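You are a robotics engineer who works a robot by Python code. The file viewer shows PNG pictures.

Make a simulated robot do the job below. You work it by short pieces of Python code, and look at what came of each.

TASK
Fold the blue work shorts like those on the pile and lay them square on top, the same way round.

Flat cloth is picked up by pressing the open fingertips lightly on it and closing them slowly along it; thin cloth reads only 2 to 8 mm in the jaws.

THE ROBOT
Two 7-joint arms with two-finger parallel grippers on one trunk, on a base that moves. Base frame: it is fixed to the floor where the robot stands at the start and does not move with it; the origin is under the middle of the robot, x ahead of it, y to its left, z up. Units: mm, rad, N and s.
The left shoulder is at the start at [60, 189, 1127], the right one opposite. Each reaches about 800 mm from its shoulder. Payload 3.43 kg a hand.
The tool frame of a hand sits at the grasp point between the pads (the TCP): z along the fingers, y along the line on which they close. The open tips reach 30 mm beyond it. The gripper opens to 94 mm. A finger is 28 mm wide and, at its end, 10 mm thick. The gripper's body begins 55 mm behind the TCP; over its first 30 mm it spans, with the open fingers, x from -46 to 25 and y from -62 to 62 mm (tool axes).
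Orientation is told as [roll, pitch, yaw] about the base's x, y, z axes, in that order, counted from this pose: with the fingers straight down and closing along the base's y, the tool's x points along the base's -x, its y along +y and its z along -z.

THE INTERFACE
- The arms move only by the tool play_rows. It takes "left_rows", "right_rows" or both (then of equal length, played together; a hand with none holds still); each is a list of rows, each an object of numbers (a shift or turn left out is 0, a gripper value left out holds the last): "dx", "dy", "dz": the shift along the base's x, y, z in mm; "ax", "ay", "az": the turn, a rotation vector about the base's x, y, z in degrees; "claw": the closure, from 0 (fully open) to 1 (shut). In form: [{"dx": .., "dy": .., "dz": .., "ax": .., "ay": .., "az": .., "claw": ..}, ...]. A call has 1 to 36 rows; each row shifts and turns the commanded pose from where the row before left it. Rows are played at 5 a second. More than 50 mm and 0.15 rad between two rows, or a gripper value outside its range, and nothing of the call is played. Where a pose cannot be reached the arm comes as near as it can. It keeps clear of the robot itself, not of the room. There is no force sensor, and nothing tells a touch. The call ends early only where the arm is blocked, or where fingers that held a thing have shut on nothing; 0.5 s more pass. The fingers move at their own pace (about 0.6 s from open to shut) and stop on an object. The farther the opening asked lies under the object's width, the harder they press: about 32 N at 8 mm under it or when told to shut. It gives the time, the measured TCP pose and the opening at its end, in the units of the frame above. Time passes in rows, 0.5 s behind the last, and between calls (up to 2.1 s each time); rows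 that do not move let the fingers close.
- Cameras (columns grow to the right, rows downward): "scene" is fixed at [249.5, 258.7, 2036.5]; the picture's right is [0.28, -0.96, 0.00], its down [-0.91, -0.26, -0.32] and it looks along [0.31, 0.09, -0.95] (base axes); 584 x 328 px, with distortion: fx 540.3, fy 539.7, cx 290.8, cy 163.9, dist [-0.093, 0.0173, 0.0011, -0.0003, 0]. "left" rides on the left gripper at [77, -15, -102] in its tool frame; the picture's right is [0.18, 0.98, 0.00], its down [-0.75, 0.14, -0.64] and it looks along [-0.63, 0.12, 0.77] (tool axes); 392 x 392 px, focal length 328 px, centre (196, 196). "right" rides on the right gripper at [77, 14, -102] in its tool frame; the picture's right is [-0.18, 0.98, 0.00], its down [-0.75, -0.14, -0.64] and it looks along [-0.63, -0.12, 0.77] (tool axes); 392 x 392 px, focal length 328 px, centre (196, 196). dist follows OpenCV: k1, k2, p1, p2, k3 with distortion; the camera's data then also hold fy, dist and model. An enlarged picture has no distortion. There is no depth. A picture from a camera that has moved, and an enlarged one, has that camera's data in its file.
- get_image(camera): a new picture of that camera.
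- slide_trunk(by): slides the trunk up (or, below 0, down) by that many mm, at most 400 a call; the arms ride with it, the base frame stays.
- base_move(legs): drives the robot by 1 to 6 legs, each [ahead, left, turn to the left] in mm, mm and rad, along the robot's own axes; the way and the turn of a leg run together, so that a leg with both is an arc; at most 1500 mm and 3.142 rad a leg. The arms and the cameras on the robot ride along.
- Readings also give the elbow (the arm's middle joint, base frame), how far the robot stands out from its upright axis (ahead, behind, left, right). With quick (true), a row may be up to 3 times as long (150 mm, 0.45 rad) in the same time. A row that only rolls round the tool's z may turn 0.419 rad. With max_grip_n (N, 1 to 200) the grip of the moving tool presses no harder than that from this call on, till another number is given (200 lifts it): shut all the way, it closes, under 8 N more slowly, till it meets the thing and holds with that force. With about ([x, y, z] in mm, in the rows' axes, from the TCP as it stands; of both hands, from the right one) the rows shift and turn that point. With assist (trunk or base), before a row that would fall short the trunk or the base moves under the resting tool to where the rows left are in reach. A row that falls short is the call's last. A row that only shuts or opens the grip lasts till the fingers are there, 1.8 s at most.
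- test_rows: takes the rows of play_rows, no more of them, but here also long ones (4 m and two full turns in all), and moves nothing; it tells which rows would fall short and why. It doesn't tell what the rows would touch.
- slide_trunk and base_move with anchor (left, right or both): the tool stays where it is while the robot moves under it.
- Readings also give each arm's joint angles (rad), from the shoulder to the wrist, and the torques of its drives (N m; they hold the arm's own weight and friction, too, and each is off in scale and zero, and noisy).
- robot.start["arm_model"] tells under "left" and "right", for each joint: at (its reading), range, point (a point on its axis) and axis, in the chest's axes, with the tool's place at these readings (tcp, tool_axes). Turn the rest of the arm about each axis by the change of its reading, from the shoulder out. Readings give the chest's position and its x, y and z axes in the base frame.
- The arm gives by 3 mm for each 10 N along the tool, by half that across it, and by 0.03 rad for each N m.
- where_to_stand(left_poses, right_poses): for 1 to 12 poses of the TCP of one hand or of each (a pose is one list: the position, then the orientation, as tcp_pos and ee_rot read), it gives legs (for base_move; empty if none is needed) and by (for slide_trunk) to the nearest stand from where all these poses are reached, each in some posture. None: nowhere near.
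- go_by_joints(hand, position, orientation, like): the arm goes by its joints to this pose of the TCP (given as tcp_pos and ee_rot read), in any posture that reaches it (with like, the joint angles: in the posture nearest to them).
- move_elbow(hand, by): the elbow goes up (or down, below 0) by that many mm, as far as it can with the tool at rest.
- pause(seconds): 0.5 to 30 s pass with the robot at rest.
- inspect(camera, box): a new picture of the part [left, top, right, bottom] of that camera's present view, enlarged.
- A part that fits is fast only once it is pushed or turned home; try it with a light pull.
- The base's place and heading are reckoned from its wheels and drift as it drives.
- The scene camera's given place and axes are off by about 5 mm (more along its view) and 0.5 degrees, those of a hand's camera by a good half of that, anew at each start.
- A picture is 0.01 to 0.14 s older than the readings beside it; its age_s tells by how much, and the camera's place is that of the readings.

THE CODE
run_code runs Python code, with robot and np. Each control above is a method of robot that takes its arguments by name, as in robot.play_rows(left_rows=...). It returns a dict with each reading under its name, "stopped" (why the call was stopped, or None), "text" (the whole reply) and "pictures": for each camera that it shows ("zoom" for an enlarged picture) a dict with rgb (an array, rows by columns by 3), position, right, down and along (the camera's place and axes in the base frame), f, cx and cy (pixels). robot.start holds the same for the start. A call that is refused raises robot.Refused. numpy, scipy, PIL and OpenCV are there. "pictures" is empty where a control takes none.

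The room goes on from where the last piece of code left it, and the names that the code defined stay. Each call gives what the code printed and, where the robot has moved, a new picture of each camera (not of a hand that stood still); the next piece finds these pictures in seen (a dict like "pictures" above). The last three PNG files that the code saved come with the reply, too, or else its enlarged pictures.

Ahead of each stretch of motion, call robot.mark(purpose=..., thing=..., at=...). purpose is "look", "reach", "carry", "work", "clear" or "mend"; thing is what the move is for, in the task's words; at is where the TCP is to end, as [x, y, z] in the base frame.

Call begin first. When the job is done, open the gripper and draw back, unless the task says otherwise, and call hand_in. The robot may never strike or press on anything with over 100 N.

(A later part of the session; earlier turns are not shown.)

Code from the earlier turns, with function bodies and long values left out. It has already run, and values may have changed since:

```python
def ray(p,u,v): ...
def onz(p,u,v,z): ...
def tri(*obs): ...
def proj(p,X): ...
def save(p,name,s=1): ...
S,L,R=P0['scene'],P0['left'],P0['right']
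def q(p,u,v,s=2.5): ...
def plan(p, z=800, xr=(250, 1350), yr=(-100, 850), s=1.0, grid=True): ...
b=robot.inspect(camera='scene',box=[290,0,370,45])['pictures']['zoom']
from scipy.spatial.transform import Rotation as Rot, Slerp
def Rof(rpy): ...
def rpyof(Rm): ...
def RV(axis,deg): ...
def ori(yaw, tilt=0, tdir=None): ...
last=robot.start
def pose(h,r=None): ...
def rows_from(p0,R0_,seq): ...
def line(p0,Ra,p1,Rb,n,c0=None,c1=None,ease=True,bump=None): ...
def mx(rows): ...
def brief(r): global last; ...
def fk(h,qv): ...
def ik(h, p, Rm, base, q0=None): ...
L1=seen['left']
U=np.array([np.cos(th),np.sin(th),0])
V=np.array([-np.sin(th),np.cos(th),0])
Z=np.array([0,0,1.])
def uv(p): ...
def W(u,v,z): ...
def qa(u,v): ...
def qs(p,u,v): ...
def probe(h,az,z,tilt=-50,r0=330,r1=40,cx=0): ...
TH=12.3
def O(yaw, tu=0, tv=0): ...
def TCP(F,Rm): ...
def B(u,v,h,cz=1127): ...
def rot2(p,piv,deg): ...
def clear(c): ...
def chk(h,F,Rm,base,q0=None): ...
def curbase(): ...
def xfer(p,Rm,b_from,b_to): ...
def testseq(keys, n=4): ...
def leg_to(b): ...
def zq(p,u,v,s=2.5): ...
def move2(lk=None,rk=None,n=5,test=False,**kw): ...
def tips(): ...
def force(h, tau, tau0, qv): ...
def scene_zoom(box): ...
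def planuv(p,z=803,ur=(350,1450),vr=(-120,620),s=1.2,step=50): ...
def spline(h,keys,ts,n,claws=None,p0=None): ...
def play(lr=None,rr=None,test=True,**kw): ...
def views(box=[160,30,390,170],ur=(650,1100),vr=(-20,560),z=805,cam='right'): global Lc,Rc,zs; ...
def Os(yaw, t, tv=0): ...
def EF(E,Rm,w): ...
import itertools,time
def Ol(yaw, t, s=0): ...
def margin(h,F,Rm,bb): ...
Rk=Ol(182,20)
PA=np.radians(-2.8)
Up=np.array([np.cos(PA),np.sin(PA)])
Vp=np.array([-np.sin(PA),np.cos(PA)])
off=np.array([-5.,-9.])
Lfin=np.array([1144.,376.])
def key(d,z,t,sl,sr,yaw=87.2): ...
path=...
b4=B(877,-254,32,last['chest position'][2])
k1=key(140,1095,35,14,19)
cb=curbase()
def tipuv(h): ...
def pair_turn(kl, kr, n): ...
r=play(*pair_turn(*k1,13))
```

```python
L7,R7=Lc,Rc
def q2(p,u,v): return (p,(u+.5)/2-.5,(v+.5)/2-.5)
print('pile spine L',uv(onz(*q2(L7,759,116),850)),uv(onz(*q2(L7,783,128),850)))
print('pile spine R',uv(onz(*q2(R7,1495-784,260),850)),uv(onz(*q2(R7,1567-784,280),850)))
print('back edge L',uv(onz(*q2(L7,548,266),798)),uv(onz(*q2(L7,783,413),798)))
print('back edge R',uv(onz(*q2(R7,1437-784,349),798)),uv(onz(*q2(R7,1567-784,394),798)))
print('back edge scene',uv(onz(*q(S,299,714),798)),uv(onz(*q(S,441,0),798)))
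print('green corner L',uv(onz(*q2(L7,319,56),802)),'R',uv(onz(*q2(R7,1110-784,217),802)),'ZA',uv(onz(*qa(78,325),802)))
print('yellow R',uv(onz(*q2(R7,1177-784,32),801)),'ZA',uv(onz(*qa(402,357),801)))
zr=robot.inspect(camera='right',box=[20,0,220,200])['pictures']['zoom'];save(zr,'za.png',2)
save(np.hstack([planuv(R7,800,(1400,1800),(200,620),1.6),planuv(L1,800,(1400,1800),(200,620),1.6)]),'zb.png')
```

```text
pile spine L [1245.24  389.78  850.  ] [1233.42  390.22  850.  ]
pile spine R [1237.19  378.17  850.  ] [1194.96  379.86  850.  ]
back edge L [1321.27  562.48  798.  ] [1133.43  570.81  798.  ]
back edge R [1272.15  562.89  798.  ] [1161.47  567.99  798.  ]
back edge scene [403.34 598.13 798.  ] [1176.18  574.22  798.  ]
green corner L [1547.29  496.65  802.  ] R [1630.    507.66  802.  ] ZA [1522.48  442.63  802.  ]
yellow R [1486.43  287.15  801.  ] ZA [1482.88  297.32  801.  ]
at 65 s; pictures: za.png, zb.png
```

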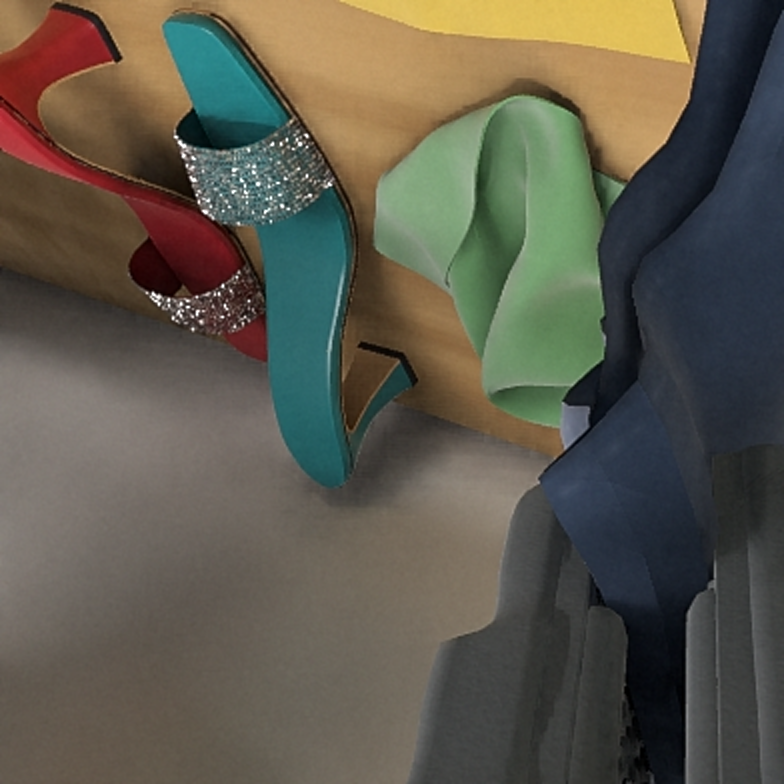

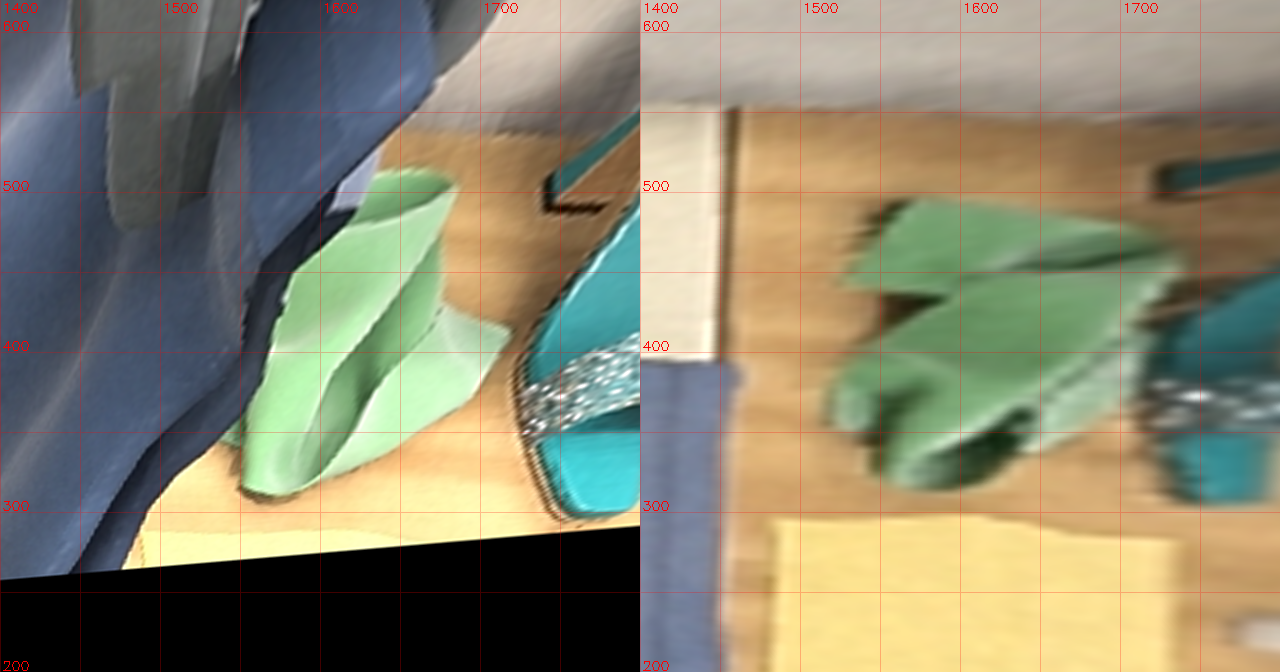

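```python
off=np.array([-2.,-7.])
path=[(235,1092,42,16,18),(278,1075,45,16,18),(276,1046,45,16,18),(222,1038,45,16,18),(150,988,45,15,18),(70,918,47,14,20)]
ts=[4,7.5,10.5,14,18.5,23]
ks=[key(*p_) for p_ in path]
robot.mark(purpose='carry',thing='blue work shorts, onto the pile',at=TCP(*key(0,870,50,14,22)[0]).tolist())
r=play(spline('left',[k[0] for k in ks],ts,28),spline('right',[k[1] for k in ks],ts,28))
if r: views(box=[200,0,380,100],ur=(1000,1500),vr=(0,560),z=850)
```

```text
[array([19.53,  0.02]), array([19.53,  0.02])]
stopped None
clock 71.3
left_tcp_pos [1086.6, 603.7, 937.8]
left_ee_rot [-0.829, -0.164, 1.916]
left_gripper_width 8.8
right_tcp_pos [1122.7, 393.0, 938.4]
right_ee_rot [-0.85, -0.244, 1.993]
right_gripper_width 10.3
left_joint angles [0.485, 0.447, 0.986, 0.991, 1.506, 0.55, -0.723]
right_joint angles [-0.991, 0.77, 0.426, 1.302, -1.391, 0.791, 1.019]
left_joint torques [2.88, -16.32, -13.68, -6.4, 0.95, -0.88, 0.05]
right_joint torques [0.4, -14.49, -6.92, -1.09, 0.13, 1.32, -0.06]
left_elbow [890.9, 333.8, 1257.1]
right_elbow [1034.1, 111.1, 1266.9]
robot x, y, heading [914.0, -62.2, 0.782]
chest position [913.0, -59.5, 1126.6]
stands out [630.0, 240.0, 440.0, 280.0]
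left tips [1211.76  364.52  917.8 ] w 8.8
right tips [1201.72  154.13  919.19] w 10.3
at 72 s; pictures: scene, right, left, za.png, zb.png, zc.png
```

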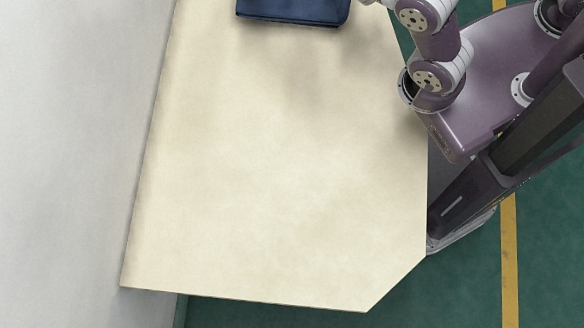

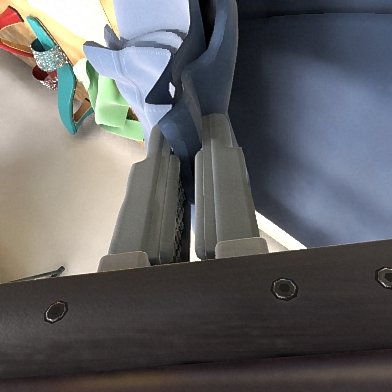

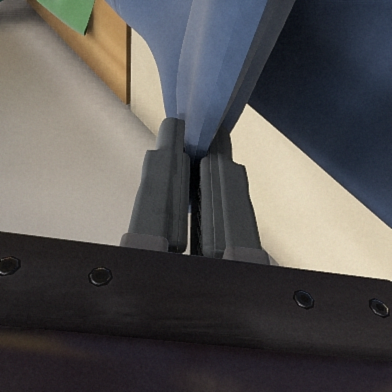

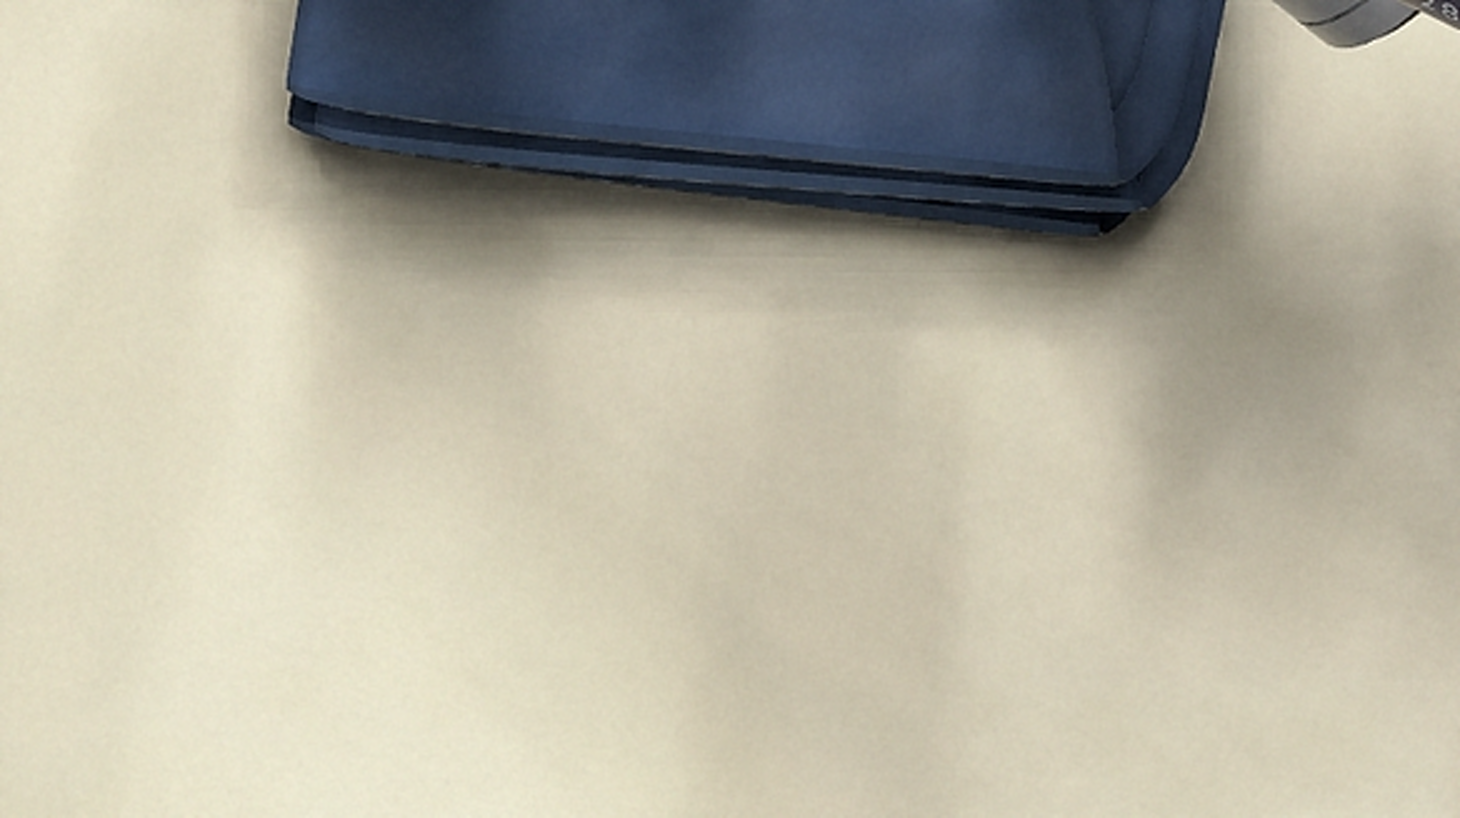

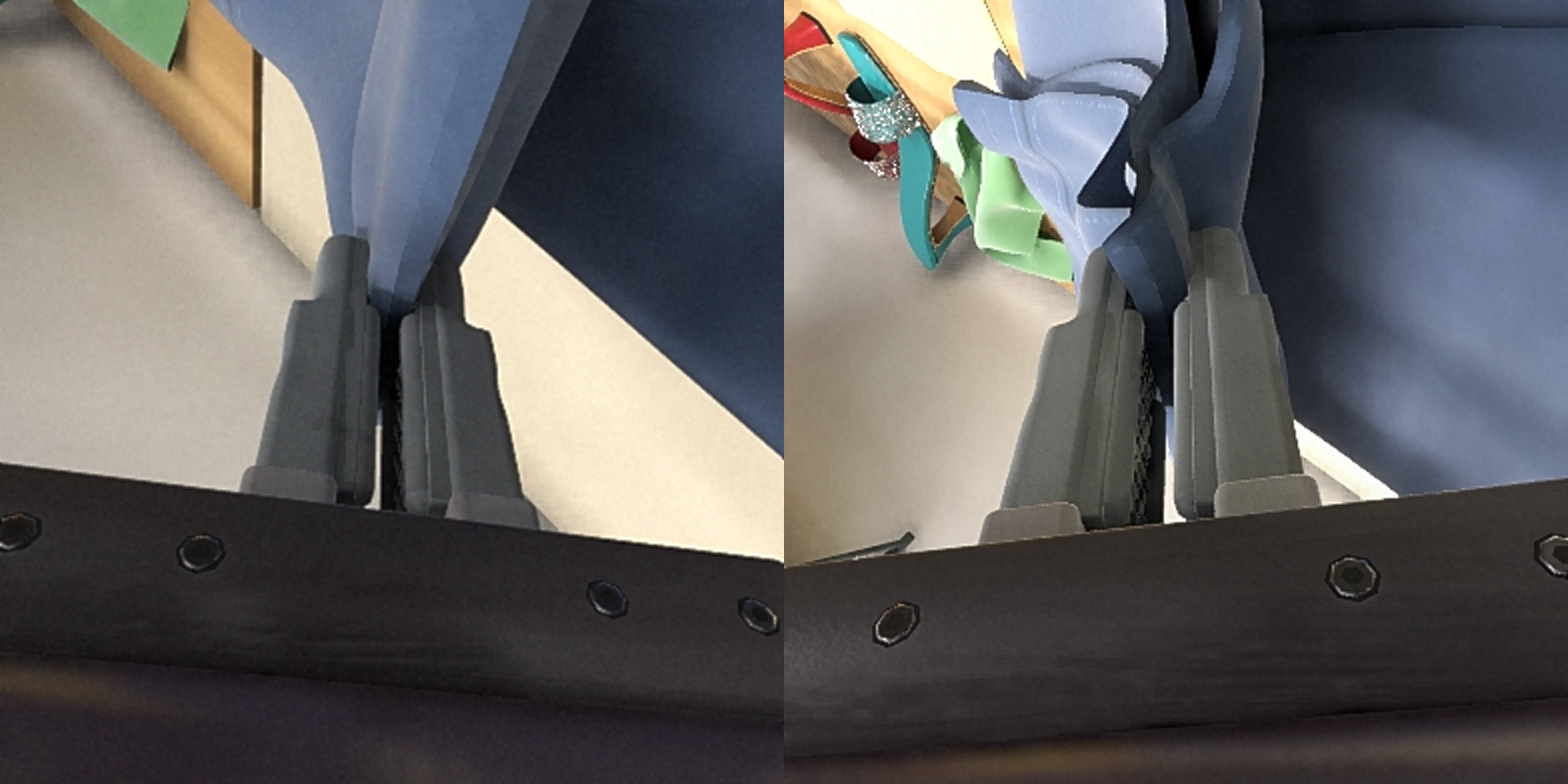

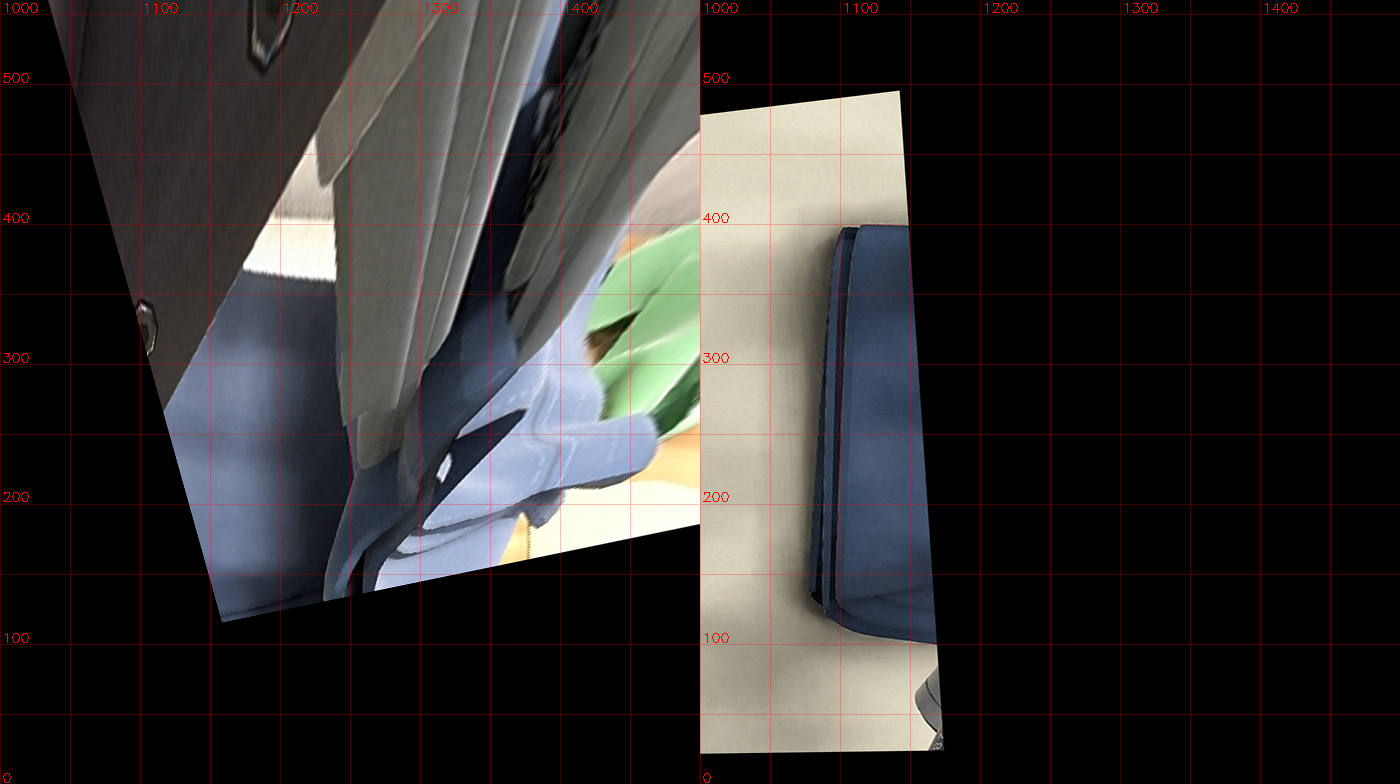

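```python
L8,R8=Lc,Rc
for z_ in (840,845,850,855):
    print(z_,'L',uv(onz(*q2(L8,493,207),z_)),uv(onz(*q2(L8,783,458),z_)),'R',uv(onz(*q2(R8,1296-784,419),z_)),uv(onz(*q2(R8,1398-784,497),z_)))
print('table far back corner L',uv(onz(*q2(L8,262,218),798)),uv(onz(*q2(L8,262,70),798)),'ZA',uv(onz(*qa(0,404),798)))
print('green corner',uv(onz(*q2(L8,171,69),802)),uv(onz(*q2(L7,319,56),802)))
zr=robot.inspect(camera='right',box=[60,0,260,200])['pictures']['zoom'];save(zr,'za.png',2.5)
tips()
```

```text
840 L [1243.06  390.43  840.  ] [1126.38  398.28  840.  ] R [1247.31  383.36  840.  ] [1177.94  397.71  840.  ]
845 L [1239.86  386.47  845.  ] [1126.75  394.08  845.  ] R [1242.38  370.52  845.  ] [1175.61  384.33  845.  ]
850 L [1236.66  382.51  850.  ] [1127.13  389.88  850.  ] R [1237.45  357.68  850.  ] [1173.27  370.96  850.  ]
855 L [1233.46  378.55  855.  ] [1127.5   385.68  855.  ] R [1232.52  344.85  855.  ] [1170.93  357.59  855.  ]
table far back corner L [1442.17  545.37  798.  ] [1441.17  444.83  798.  ] ZA [1455.64  469.25  798.  ]
green corner [1540.27  489.54  802.  ] [1547.29  496.65  802.  ]
left tips [1211.76  364.52  917.8 ] w 8.8
right tips [1201.72  154.13  919.19] w 10.3
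at 72 s; pictures: za.png
```

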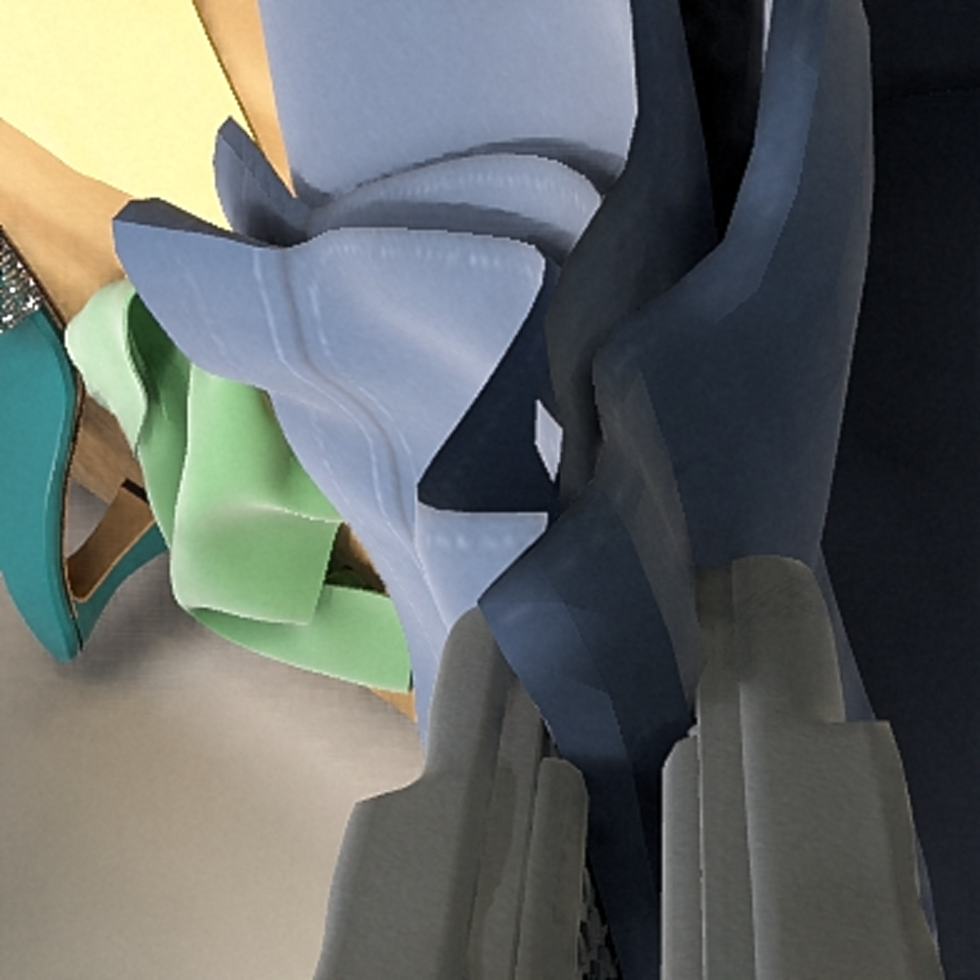

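```python
off=np.array([-2.,-2.])
ks=[key(32,887,49,14,21),key(2,866,51,14,22)]
robot.mark(purpose='carry',thing='blue work shorts, onto the pile',at=TCP(*ks[-1][0]).tolist())
r=play(spline('left',[k[0] for k in ks],[1.2,2.2],7),spline('right',[k[1] for k in ks],[1.2,2.2],7))
if r: views(box=[200,0,380,100],ur=(1000,1500),vr=(0,560),z=842)
```

```text
[array([14.99,  0.01]), array([15.14,  0.01])]
stopped None
clock 74.4
left_tcp_pos [1016.5, 596.7, 884.2]
left_ee_rot [-0.911, -0.148, 1.929]
left_gripper_width 8.8
right_tcp_pos [1054.1, 384.5, 883.5]
right_ee_rot [-0.927, -0.241, 2.04]
right_gripper_width 10.3
left_joint angles [0.668, 0.501, 1.162, 0.894, 1.627, 0.721, -0.997]
right_joint angles [-1.154, 0.946, 0.454, 1.169, -1.412, 0.911, 1.154]
left_joint torques [3.51, -16.24, -14.27, -7.21, 1.62, -0.49, 0.01]
right_joint torques [-1.1, -13.11, -5.55, -0.36, 0.53, 1.37, -0.02]
left_elbow [850.0, 342.9, 1217.1]
right_elbow [985.1, 118.0, 1213.2]
robot x, y, heading [914.0, -62.2, 0.782]
chest position [912.6, -59.8, 1126.6]
stands out [580.0, 240.0, 500.0, 280.0]
left tips [1143.35  372.53  866.01] w 8.8
right tips [1133.95  161.32  866.01] w 10.3
at 75 s; pictures: scene, right, left, za.png, zb.png, zc.png
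```

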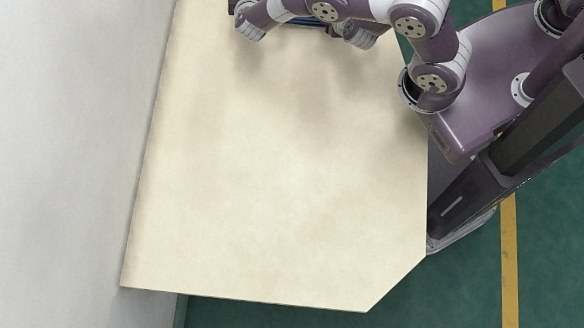

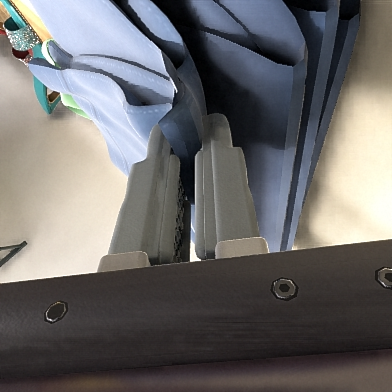

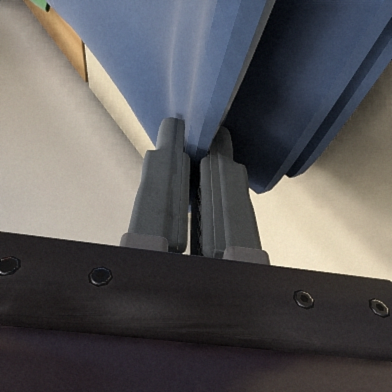

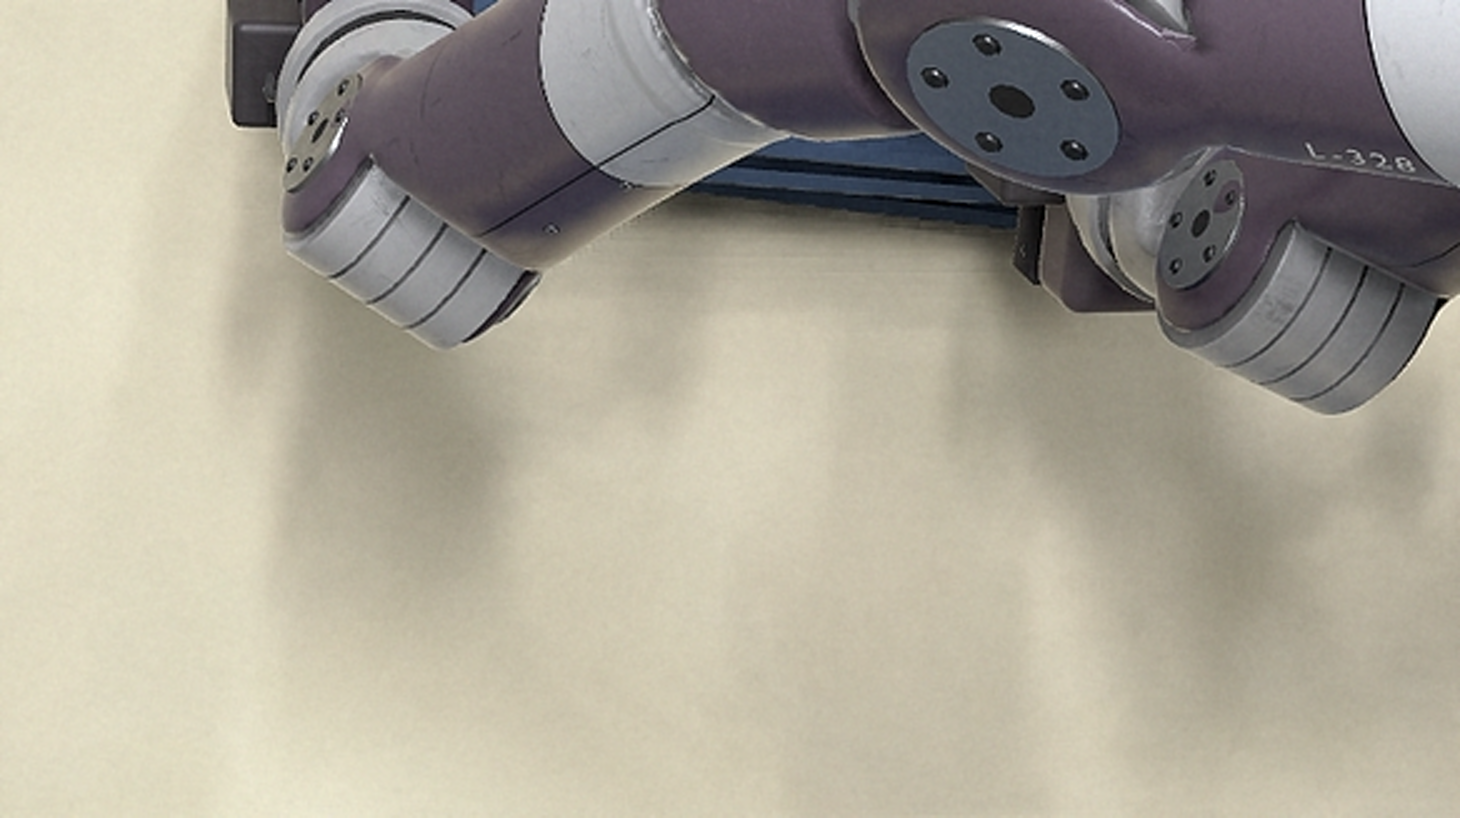

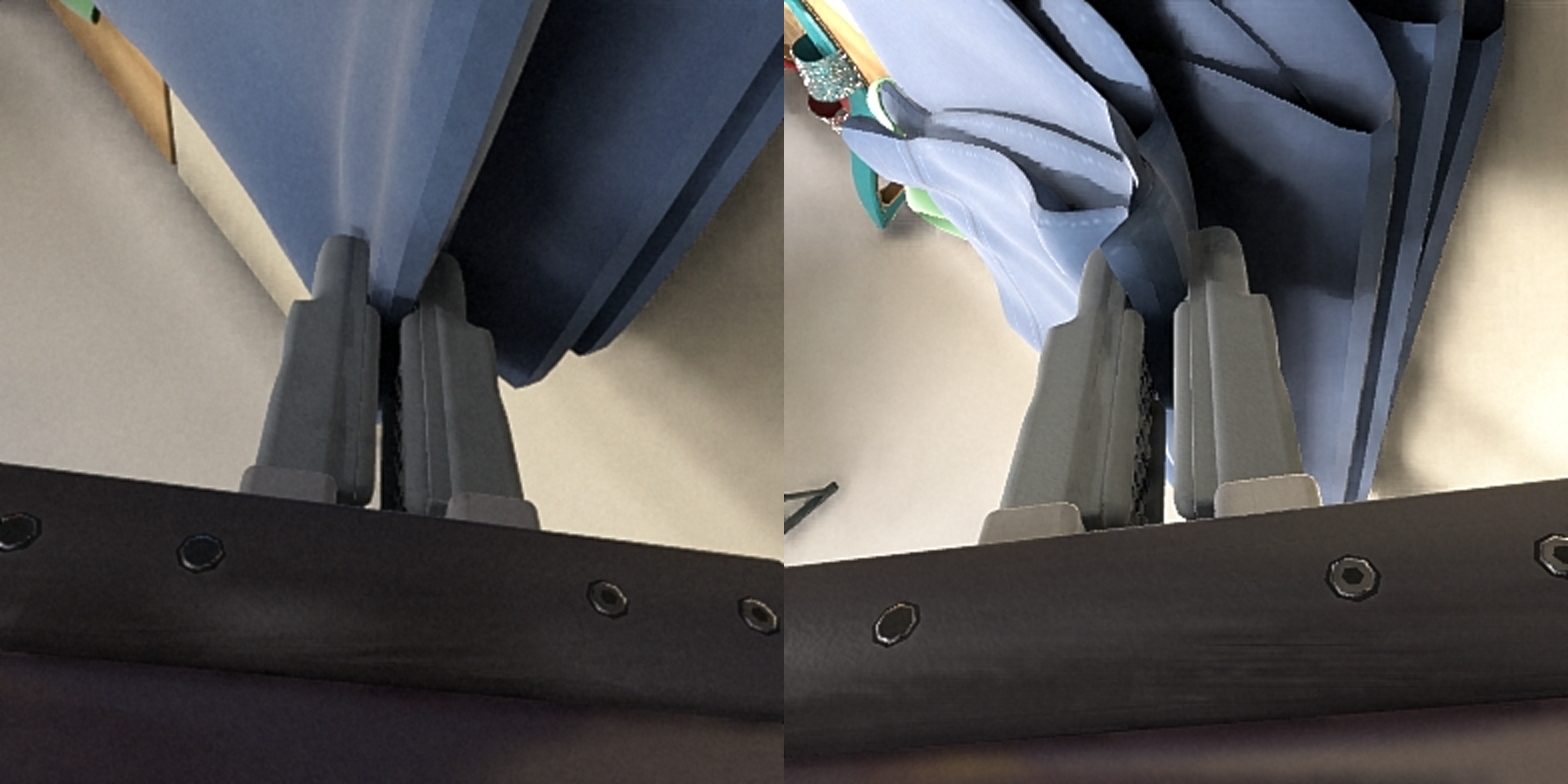

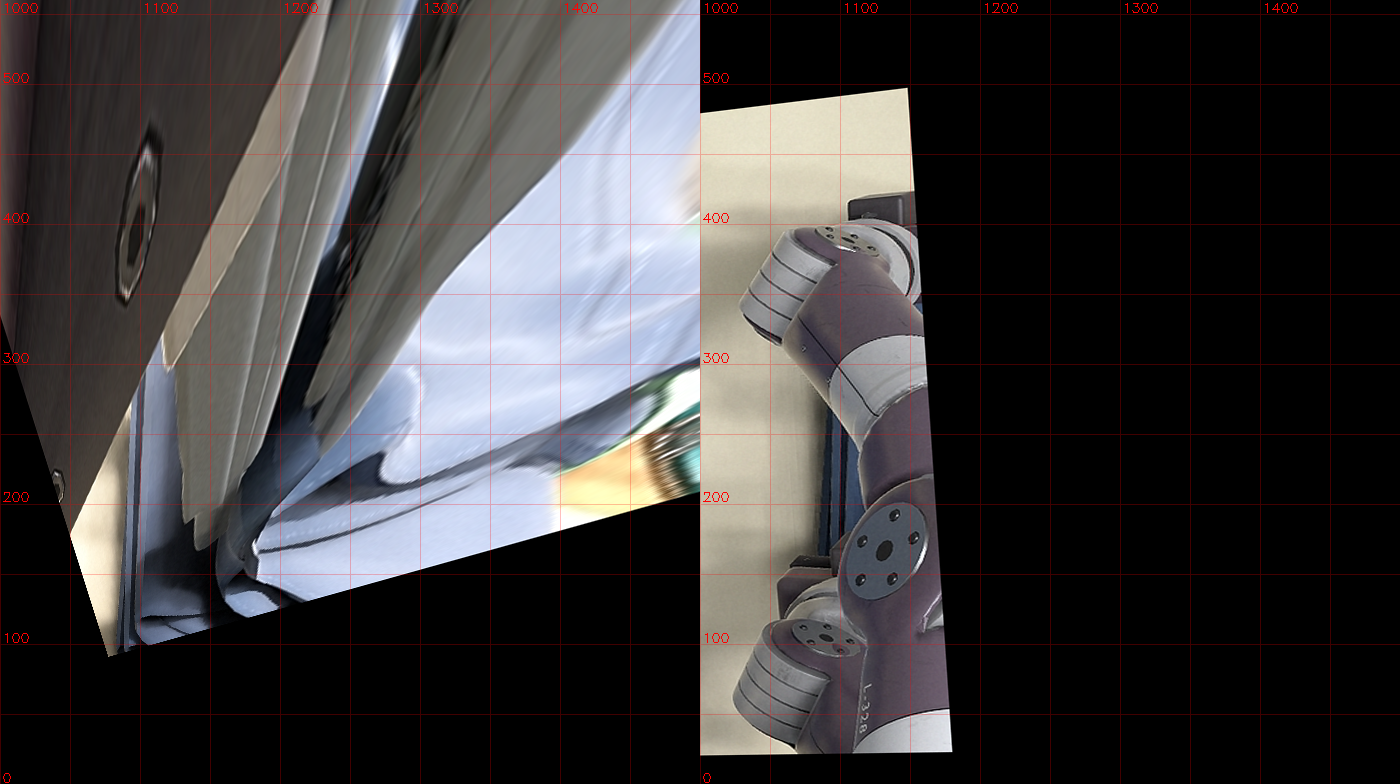

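```python
L9,R9=Lc,Rc
for z_ in (832,836,840):
    print(z_,'L edge',uv(onz(*q2(L9,527,386),z_)),uv(onz(*q2(L9,783,52),z_)),'R edge',uv(onz(*q2(R9,1398-784,100),z_)),uv(onz(*q2(R9,1359-784,500),z_)))
print('waist part corner at the fold', tri(q2(R9,1372-784,132),qs(b,696,304))[0]@np.array([U,V,Z]).T, uv(onz(*q2(R9,1372-784,132),838)))
P_,Rm=pose('right');print(uv(Rm[:,2]),uv(Rm[:,1]))
zr=robot.inspect(camera='right',box=[10,0,230,220])['pictures']['zoom'];save(zr,'za.png',2.5)
```

```text
832 L edge [1118.98  402.09  832.  ] [1105.91  306.22  832.  ] R edge [1103.3   120.67  832.  ] [1103.72  313.16  832.  ]
836 L edge [1117.    397.41  836.  ] [1104.39  304.94  836.  ] R edge [1100.55  116.89  836.  ] [1100.94  299.85  836.  ]
840 L edge [1115.03  392.73  840.  ] [1102.88  303.65  840.  ] R edge [1097.79  113.12  840.  ] [1098.17  286.55  840.  ]
waist part corner at the fold [1111.04  130.91  831.52] [1103.61  122.99  838.  ]
[ 0.74  0.34 -0.58] [-0.63  0.03 -0.78]
at 75 s; pictures: za.png
```

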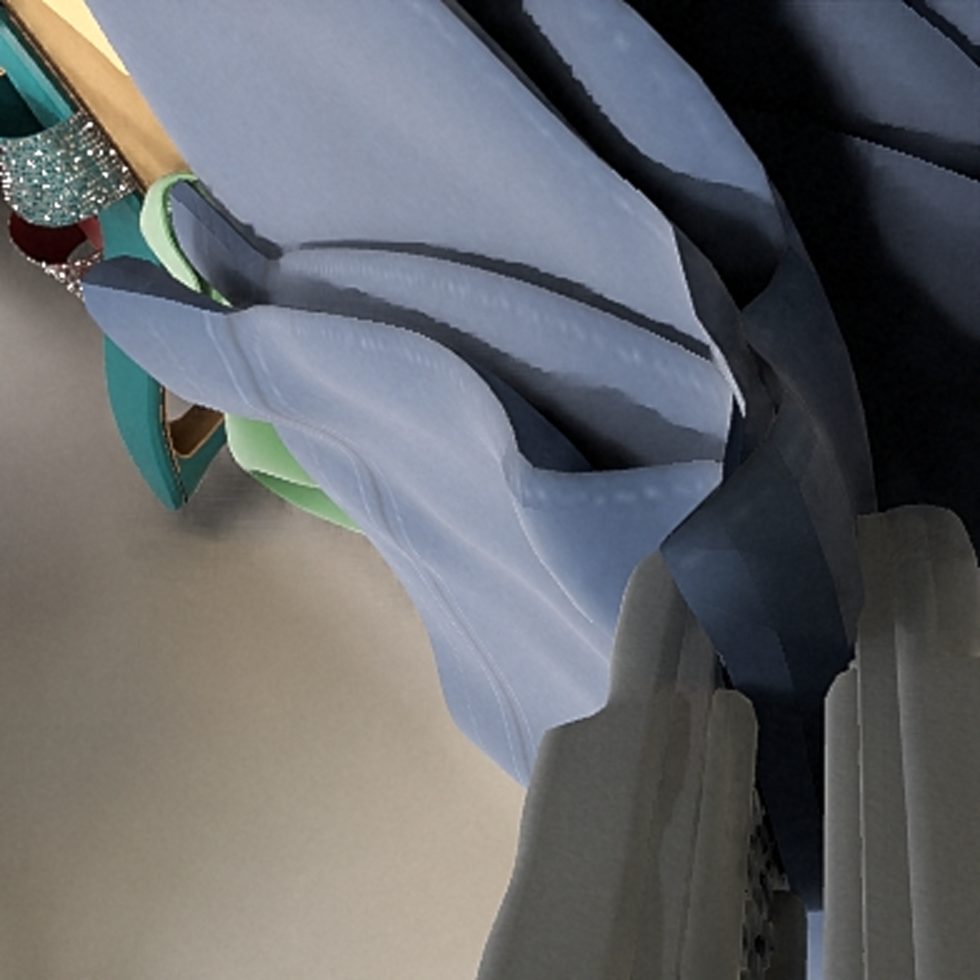

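```python
def fakecam(h,F,Rm):
    s=1 if h=='left' else -1
    return dict(position=TCP(F,Rm)+Rm@np.array([77,-15*s,-102.]),right=Rm@np.array([.18*s,.98,0]),down=Rm@np.array([-.75,.14*s,-.64]),along=Rm@np.array([-.63,.12*s,.77]),f=328,cx=196,cy=196)
box=[W(1112,398,860),W(1098,110,860),W(1350,388,860),W(1335,85,860)]
lend=((1030,330,1075),ori(TH+0,24,TH+18));rend=((1140,25,1030),ori(TH+78,26,TH+66))
print(proj(fakecam('left',*lend),box),proj(fakecam('right',*rend),box))
ks=[key(0,865,51,14,22),key(-2,865,51,14,22),key(-28,868,51,14,22),key(-58,880,49,14,22)]
lks=[k[0] for k in ks]+[((1055,362,960),Ol(55,33,8)),lend]
rks=[k[1] for k in ks]+[((1085,110,945),Ol(84,28,22)),rend]
ts=[1.5,3,6,9,16,24];cl=[.9,.72,.7,.7,.68,.3,0]
lr=spline('left',lks,ts,26,claws=cl);rr=spline('right',rks,ts,26,claws=cl)
for r_ in (lr,rr):
    r_[0]['claw']=0.8;r_[1]['claw']=0.7
print(mx(lr),mx(rr),[round(x['claw'],2) for x in lr])
print(robot.test_rows(left_rows=lr,right_rows=rr)['text'])
```

```text
[[ 235.49   20.91]
 [-101.26  -47.34]
 [ 186.82  151.4 ]
 [ -21.03  131.29]] [[301.92 169.45]
 [281.33  15.18]
 [167.04 189.89]
 [ 47.25  73.48]]
(np.float64(15.816294195877724), np.float64(0.14715962099751878)) (np.float64(16.778991227977194), np.float64(0.05860281187876322)) [0.8, 0.7, 0.71, 0.7, 0.7, 0.7, 0.7, 0.7, 0.69, 0.68, 0.64, 0.58, 0.52, 0.46, 0.4, 0.34, 0.29, 0.25, 0.21, 0.17, 0.14, 0.11, 0.08, 0.05, 0.02, 0.0]
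left hand would fall short: row 17 (row 17: joint 6 at its end (1 is at the shoulder); short by 16.0 mm and 0.122 rad; another posture of the arm reaches the last pose; with assist the robot looks for a place from which the rows are in reach)
at 75 s; pictures: scene
```

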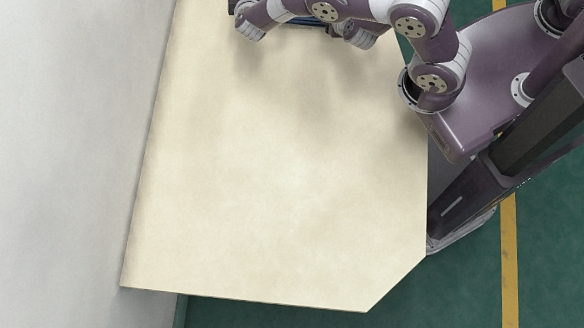

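```python
gx=[W(u_,v_,860) for u_ in np.linspace(1105,1350,6) for v_ in np.linspace(95,395,6)]
def vis(h,F,Rm):
    px=proj(fakecam(h,F,Rm),gx);x,y=px[:,0],px[:,1]
    if h=='right': x=392-x
    ok=(x>5)&(x<387)&(y>5)&(y<235)&~((x<95)&(y>95))&~((x>272)&(y>135))
    return ok.mean()
cb=curbase();cand=[]
for u_,v_,z_,yw,t_,td in itertools.product((1000,1040,1080),(230,280,330),(1020,1080),(-20,0,20),(10,20,30),(0,25,50)):
    Rm=ori(TH+yw,t_,TH+td);s_=vis('left',(u_,v_,z_),Rm)
    if s_>0.9: cand.append((s_,u_,v_,z_,yw,t_,td))
cand.sort(key=lambda c:(-c[0],c[3],-c[4]));out=[]
for c_ in cand[:70]:
    m=margin('left',c_[1:4],ori(TH+c_[4],c_[5],TH+c_[6]),cb)
    if m[0]>10: out.append((c_,round(m[0])))
print(len(cand));print(*out[:14],sep='\n')
cand=[]
for u_,v_,z_,yw,t_,td in itertools.product((1130,1170,1210),(20,60),(1000,1060),(60,75,90),(15,25,35),(55,70,85)):
    Rm=ori(TH+yw,t_,TH+td);s_=vis('right',(u_,v_,z_),Rm)
    if s_>0.9: cand.append((s_,u_,v_,z_,yw,t_,td))
cand.sort(key=lambda c:(-c[0],c[3],c[1]));out=[]
for c_ in cand[:30]:
    m=margin('right',c_[1:4],ori(TH+c_[4],c_[5],TH+c_[6]),cb)
    if m[0]>10: out.append((c_,round(m[0])))
print(*out[:8],sep='\n')
```

```text
0

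((np.float64(1.0), 1130, 20, 1000, 90, 35, 55), 60)
((np.float64(0.9722222222222222), 1130, 20, 1060, 90, 25, 55), 43)
((np.float64(0.9722222222222222), 1170, 20, 1060, 90, 15, 55), 23)
((np.float64(0.9722222222222222), 1170, 20, 1060, 90, 25, 70), 51)
((np.float64(0.9444444444444444), 1130, 20, 1000, 90, 25, 55), 57)
((np.float64(0.9444444444444444), 1130, 20, 1000, 90, 35, 70), 112)
((np.float64(0.9444444444444444), 1170, 20, 1000, 90, 35, 70), 104)
((np.float64(0.9444444444444444), 1170, 60, 1000, 90, 25, 70), 64)
at 75 s; pictures: none, as the robot has not moved
```

```python
cand=[]
for u_,v_,z_,yw,t_,td in itertools.product((940,980,1020),(200,250,300),(1000,1060,1110),(0,20,40),(10,20,30),(0,25,50)):
    Rm=ori(TH+yw,t_,TH+td);s_=vis('left',(u_,v_,z_),Rm)
    if s_>0.75: cand.append((round(s_,2),u_,v_,z_,yw,t_,td))
cand.sort(key=lambda c:(-c[0],-c[3],-c[4]));out=[]
for c_ in cand[:80]:
    m=margin('left',c_[1:4],ori(TH+c_[4],c_[5],TH+c_[6]),cb)
    if m[0]>10: out.append((c_,round(m[0]),np.round(m[1],1)))
print(len(cand));print(*out[:14],sep='\n')
```

```text
141
((np.float64(0.92), 940, 200, 1110, 0, 30, 25), 13, array([ 1. , -0.3,  0.2,  2.2,  0.7,  0.8, -2. ]))
((np.float64(0.92), 980, 200, 1060, 0, 30, 25), 36, array([ 0.8, -0.3,  0.4,  2.2,  0.8,  0.6, -2. ]))
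((np.float64(0.89), 940, 200, 1110, 20, 30, 25), 13, array([ 1. , -0.3,  0.2,  2.2,  0.7,  0.8, -1.6]))
((np.float64(0.89), 980, 200, 1110, 0, 20, 25), 14, array([ 0.7, -0.3,  0.3,  2.1,  0.3,  0.8, -1.5]))
((np.float64(0.89), 1020, 200, 1110, 0, 20, 25), 18, array([ 0.5, -0.2,  0.3,  2. ,  0.3,  0.8, -1.3]))
((np.float64(0.89), 940, 200, 1060, 0, 30, 25), 27, array([ 1. , -0.3,  0.4,  2.3,  0.8,  0.7, -2.1]))
((np.float64(0.89), 1020, 200, 1060, 0, 20, 0), 17, array([ 0.6, -0.1,  0.4,  2. ,  0.5,  0.8, -1.5]))
((np.float64(0.89), 1020, 250, 1060, 0, 20, 0), 11, array([ 0.7,  0. ,  0.4,  1.8,  0.4,  0.8, -1.5]))
((np.float64(0.86), 980, 200, 1110, 0, 30, 25), 22, array([ 0.8, -0.3,  0.3,  2.2,  0.6,  0.7, -1.8]))
((np.float64(0.86), 1020, 200, 1060, 20, 30, 0), 15, array([ 0.7, -0.2,  0.5,  2. ,  0.7,  0.8, -1.5]))
((np.float64(0.86), 980, 200, 1060, 0, 20, 0), 13, array([ 0.7, -0.2,  0.4,  2. ,  0.5,  0.8, -1.6]))
((np.float64(0.86), 1020, 200, 1060, 0, 20, 25), 35, array([ 0.5, -0.2,  0.4,  2.1,  0.4,  0.6, -1.4]))
((np.float64(0.86), 1020, 200, 1000, 0, 30, 25), 55, array([ 0.6, -0.3,  0.8,  2.1,  1.1,  0.4, -2.2]))
((np.float64(0.86), 1020, 250, 1000, 0, 30, 0), 22, array([ 0.8, -0. ,  0.7,  1.8,  0.8,  0.7, -2. ]))
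at 75 s; pictures: none, as the robot has not moved
```

```python
lend=((1020,250,1060),ori(TH+15,25,TH+25));rend=((1140,20,1035),ori(TH+90,29,TH+58))
ks=[key(0,865,51,14,22),key(-2,865,51,14,22),key(-28,868,51,14,22),key(-58,880,49,14,22)]
lks=[k[0] for k in ks]+[((1052,325,965),Ol(58,30,8)),lend]
rks=[k[1] for k in ks]+[((1090,100,945),Ol(88,30,22)),rend]
ts=[1.5,3,6,9,15,22]
n=22
lr=spline('left',lks,ts,n);rr=spline('right',rks,ts,n)
cl=[.8]+[.7]*9+list(np.linspace(.7,0,9)[1:])+[0]*4
for r_ in (lr,rr):
    for x,c_ in zip(r_,cl): x['claw']=float(c_)
print(mx(lr),mx(rr))
if mx(lr)[1]<0.15:
    robot.mark(purpose='clear',thing='blue work shorts',at=TCP(*lend).tolist())
    r=play(lr,rr)
    if r: views(box=[200,0,380,100],ur=(1000,1500),vr=(0,560),z=858)
```

```text
(np.float64(24.35371025844503), np.float64(0.145735668798009)) (np.float64(23.307371167315853), np.float64(0.06628930279660464))
[array([24.35,  0.15]), array([23.31,  0.07])]
stopped None
clock 79.6
left_tcp_pos [932.7, 456.3, 1089.0]
left_ee_rot [0.082, -0.442, 0.449]
left_gripper_width 94.0
right_tcp_pos [1104.2, 244.9, 1060.4]
right_ee_rot [-0.29, -0.421, 1.859]
right_gripper_width 94.0
left_joint angles [0.654, -0.326, 0.799, 1.728, 0.515, 0.681, -1.332]
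right_joint angles [-0.846, 0.07, 0.312, 2.049, -0.684, 0.304, 0.449]
left_joint torques [1.12, -6.26, -9.41, -4.3, 0.36, -0.16, 0.0]
right_joint torques [-0.67, -7.24, -6.95, -2.98, -0.09, -0.29, -0.12]
left_elbow [829.9, 164.7, 1405.8]
right_elbow [1082.9, -52.1, 1422.8]
robot x, y, heading [914.0, -62.2, 0.782]
chest position [913.2, -61.6, 1129.7]
stands out [420.0, 240.0, 420.0, 280.0]
left tips [1020.37  252.49 1061.97] w 94.0
right tips [1138.72   16.4  1034.16] w 94.0
at 80 s; pictures: scene, right, left, za.png, zb.png, zc.png
```

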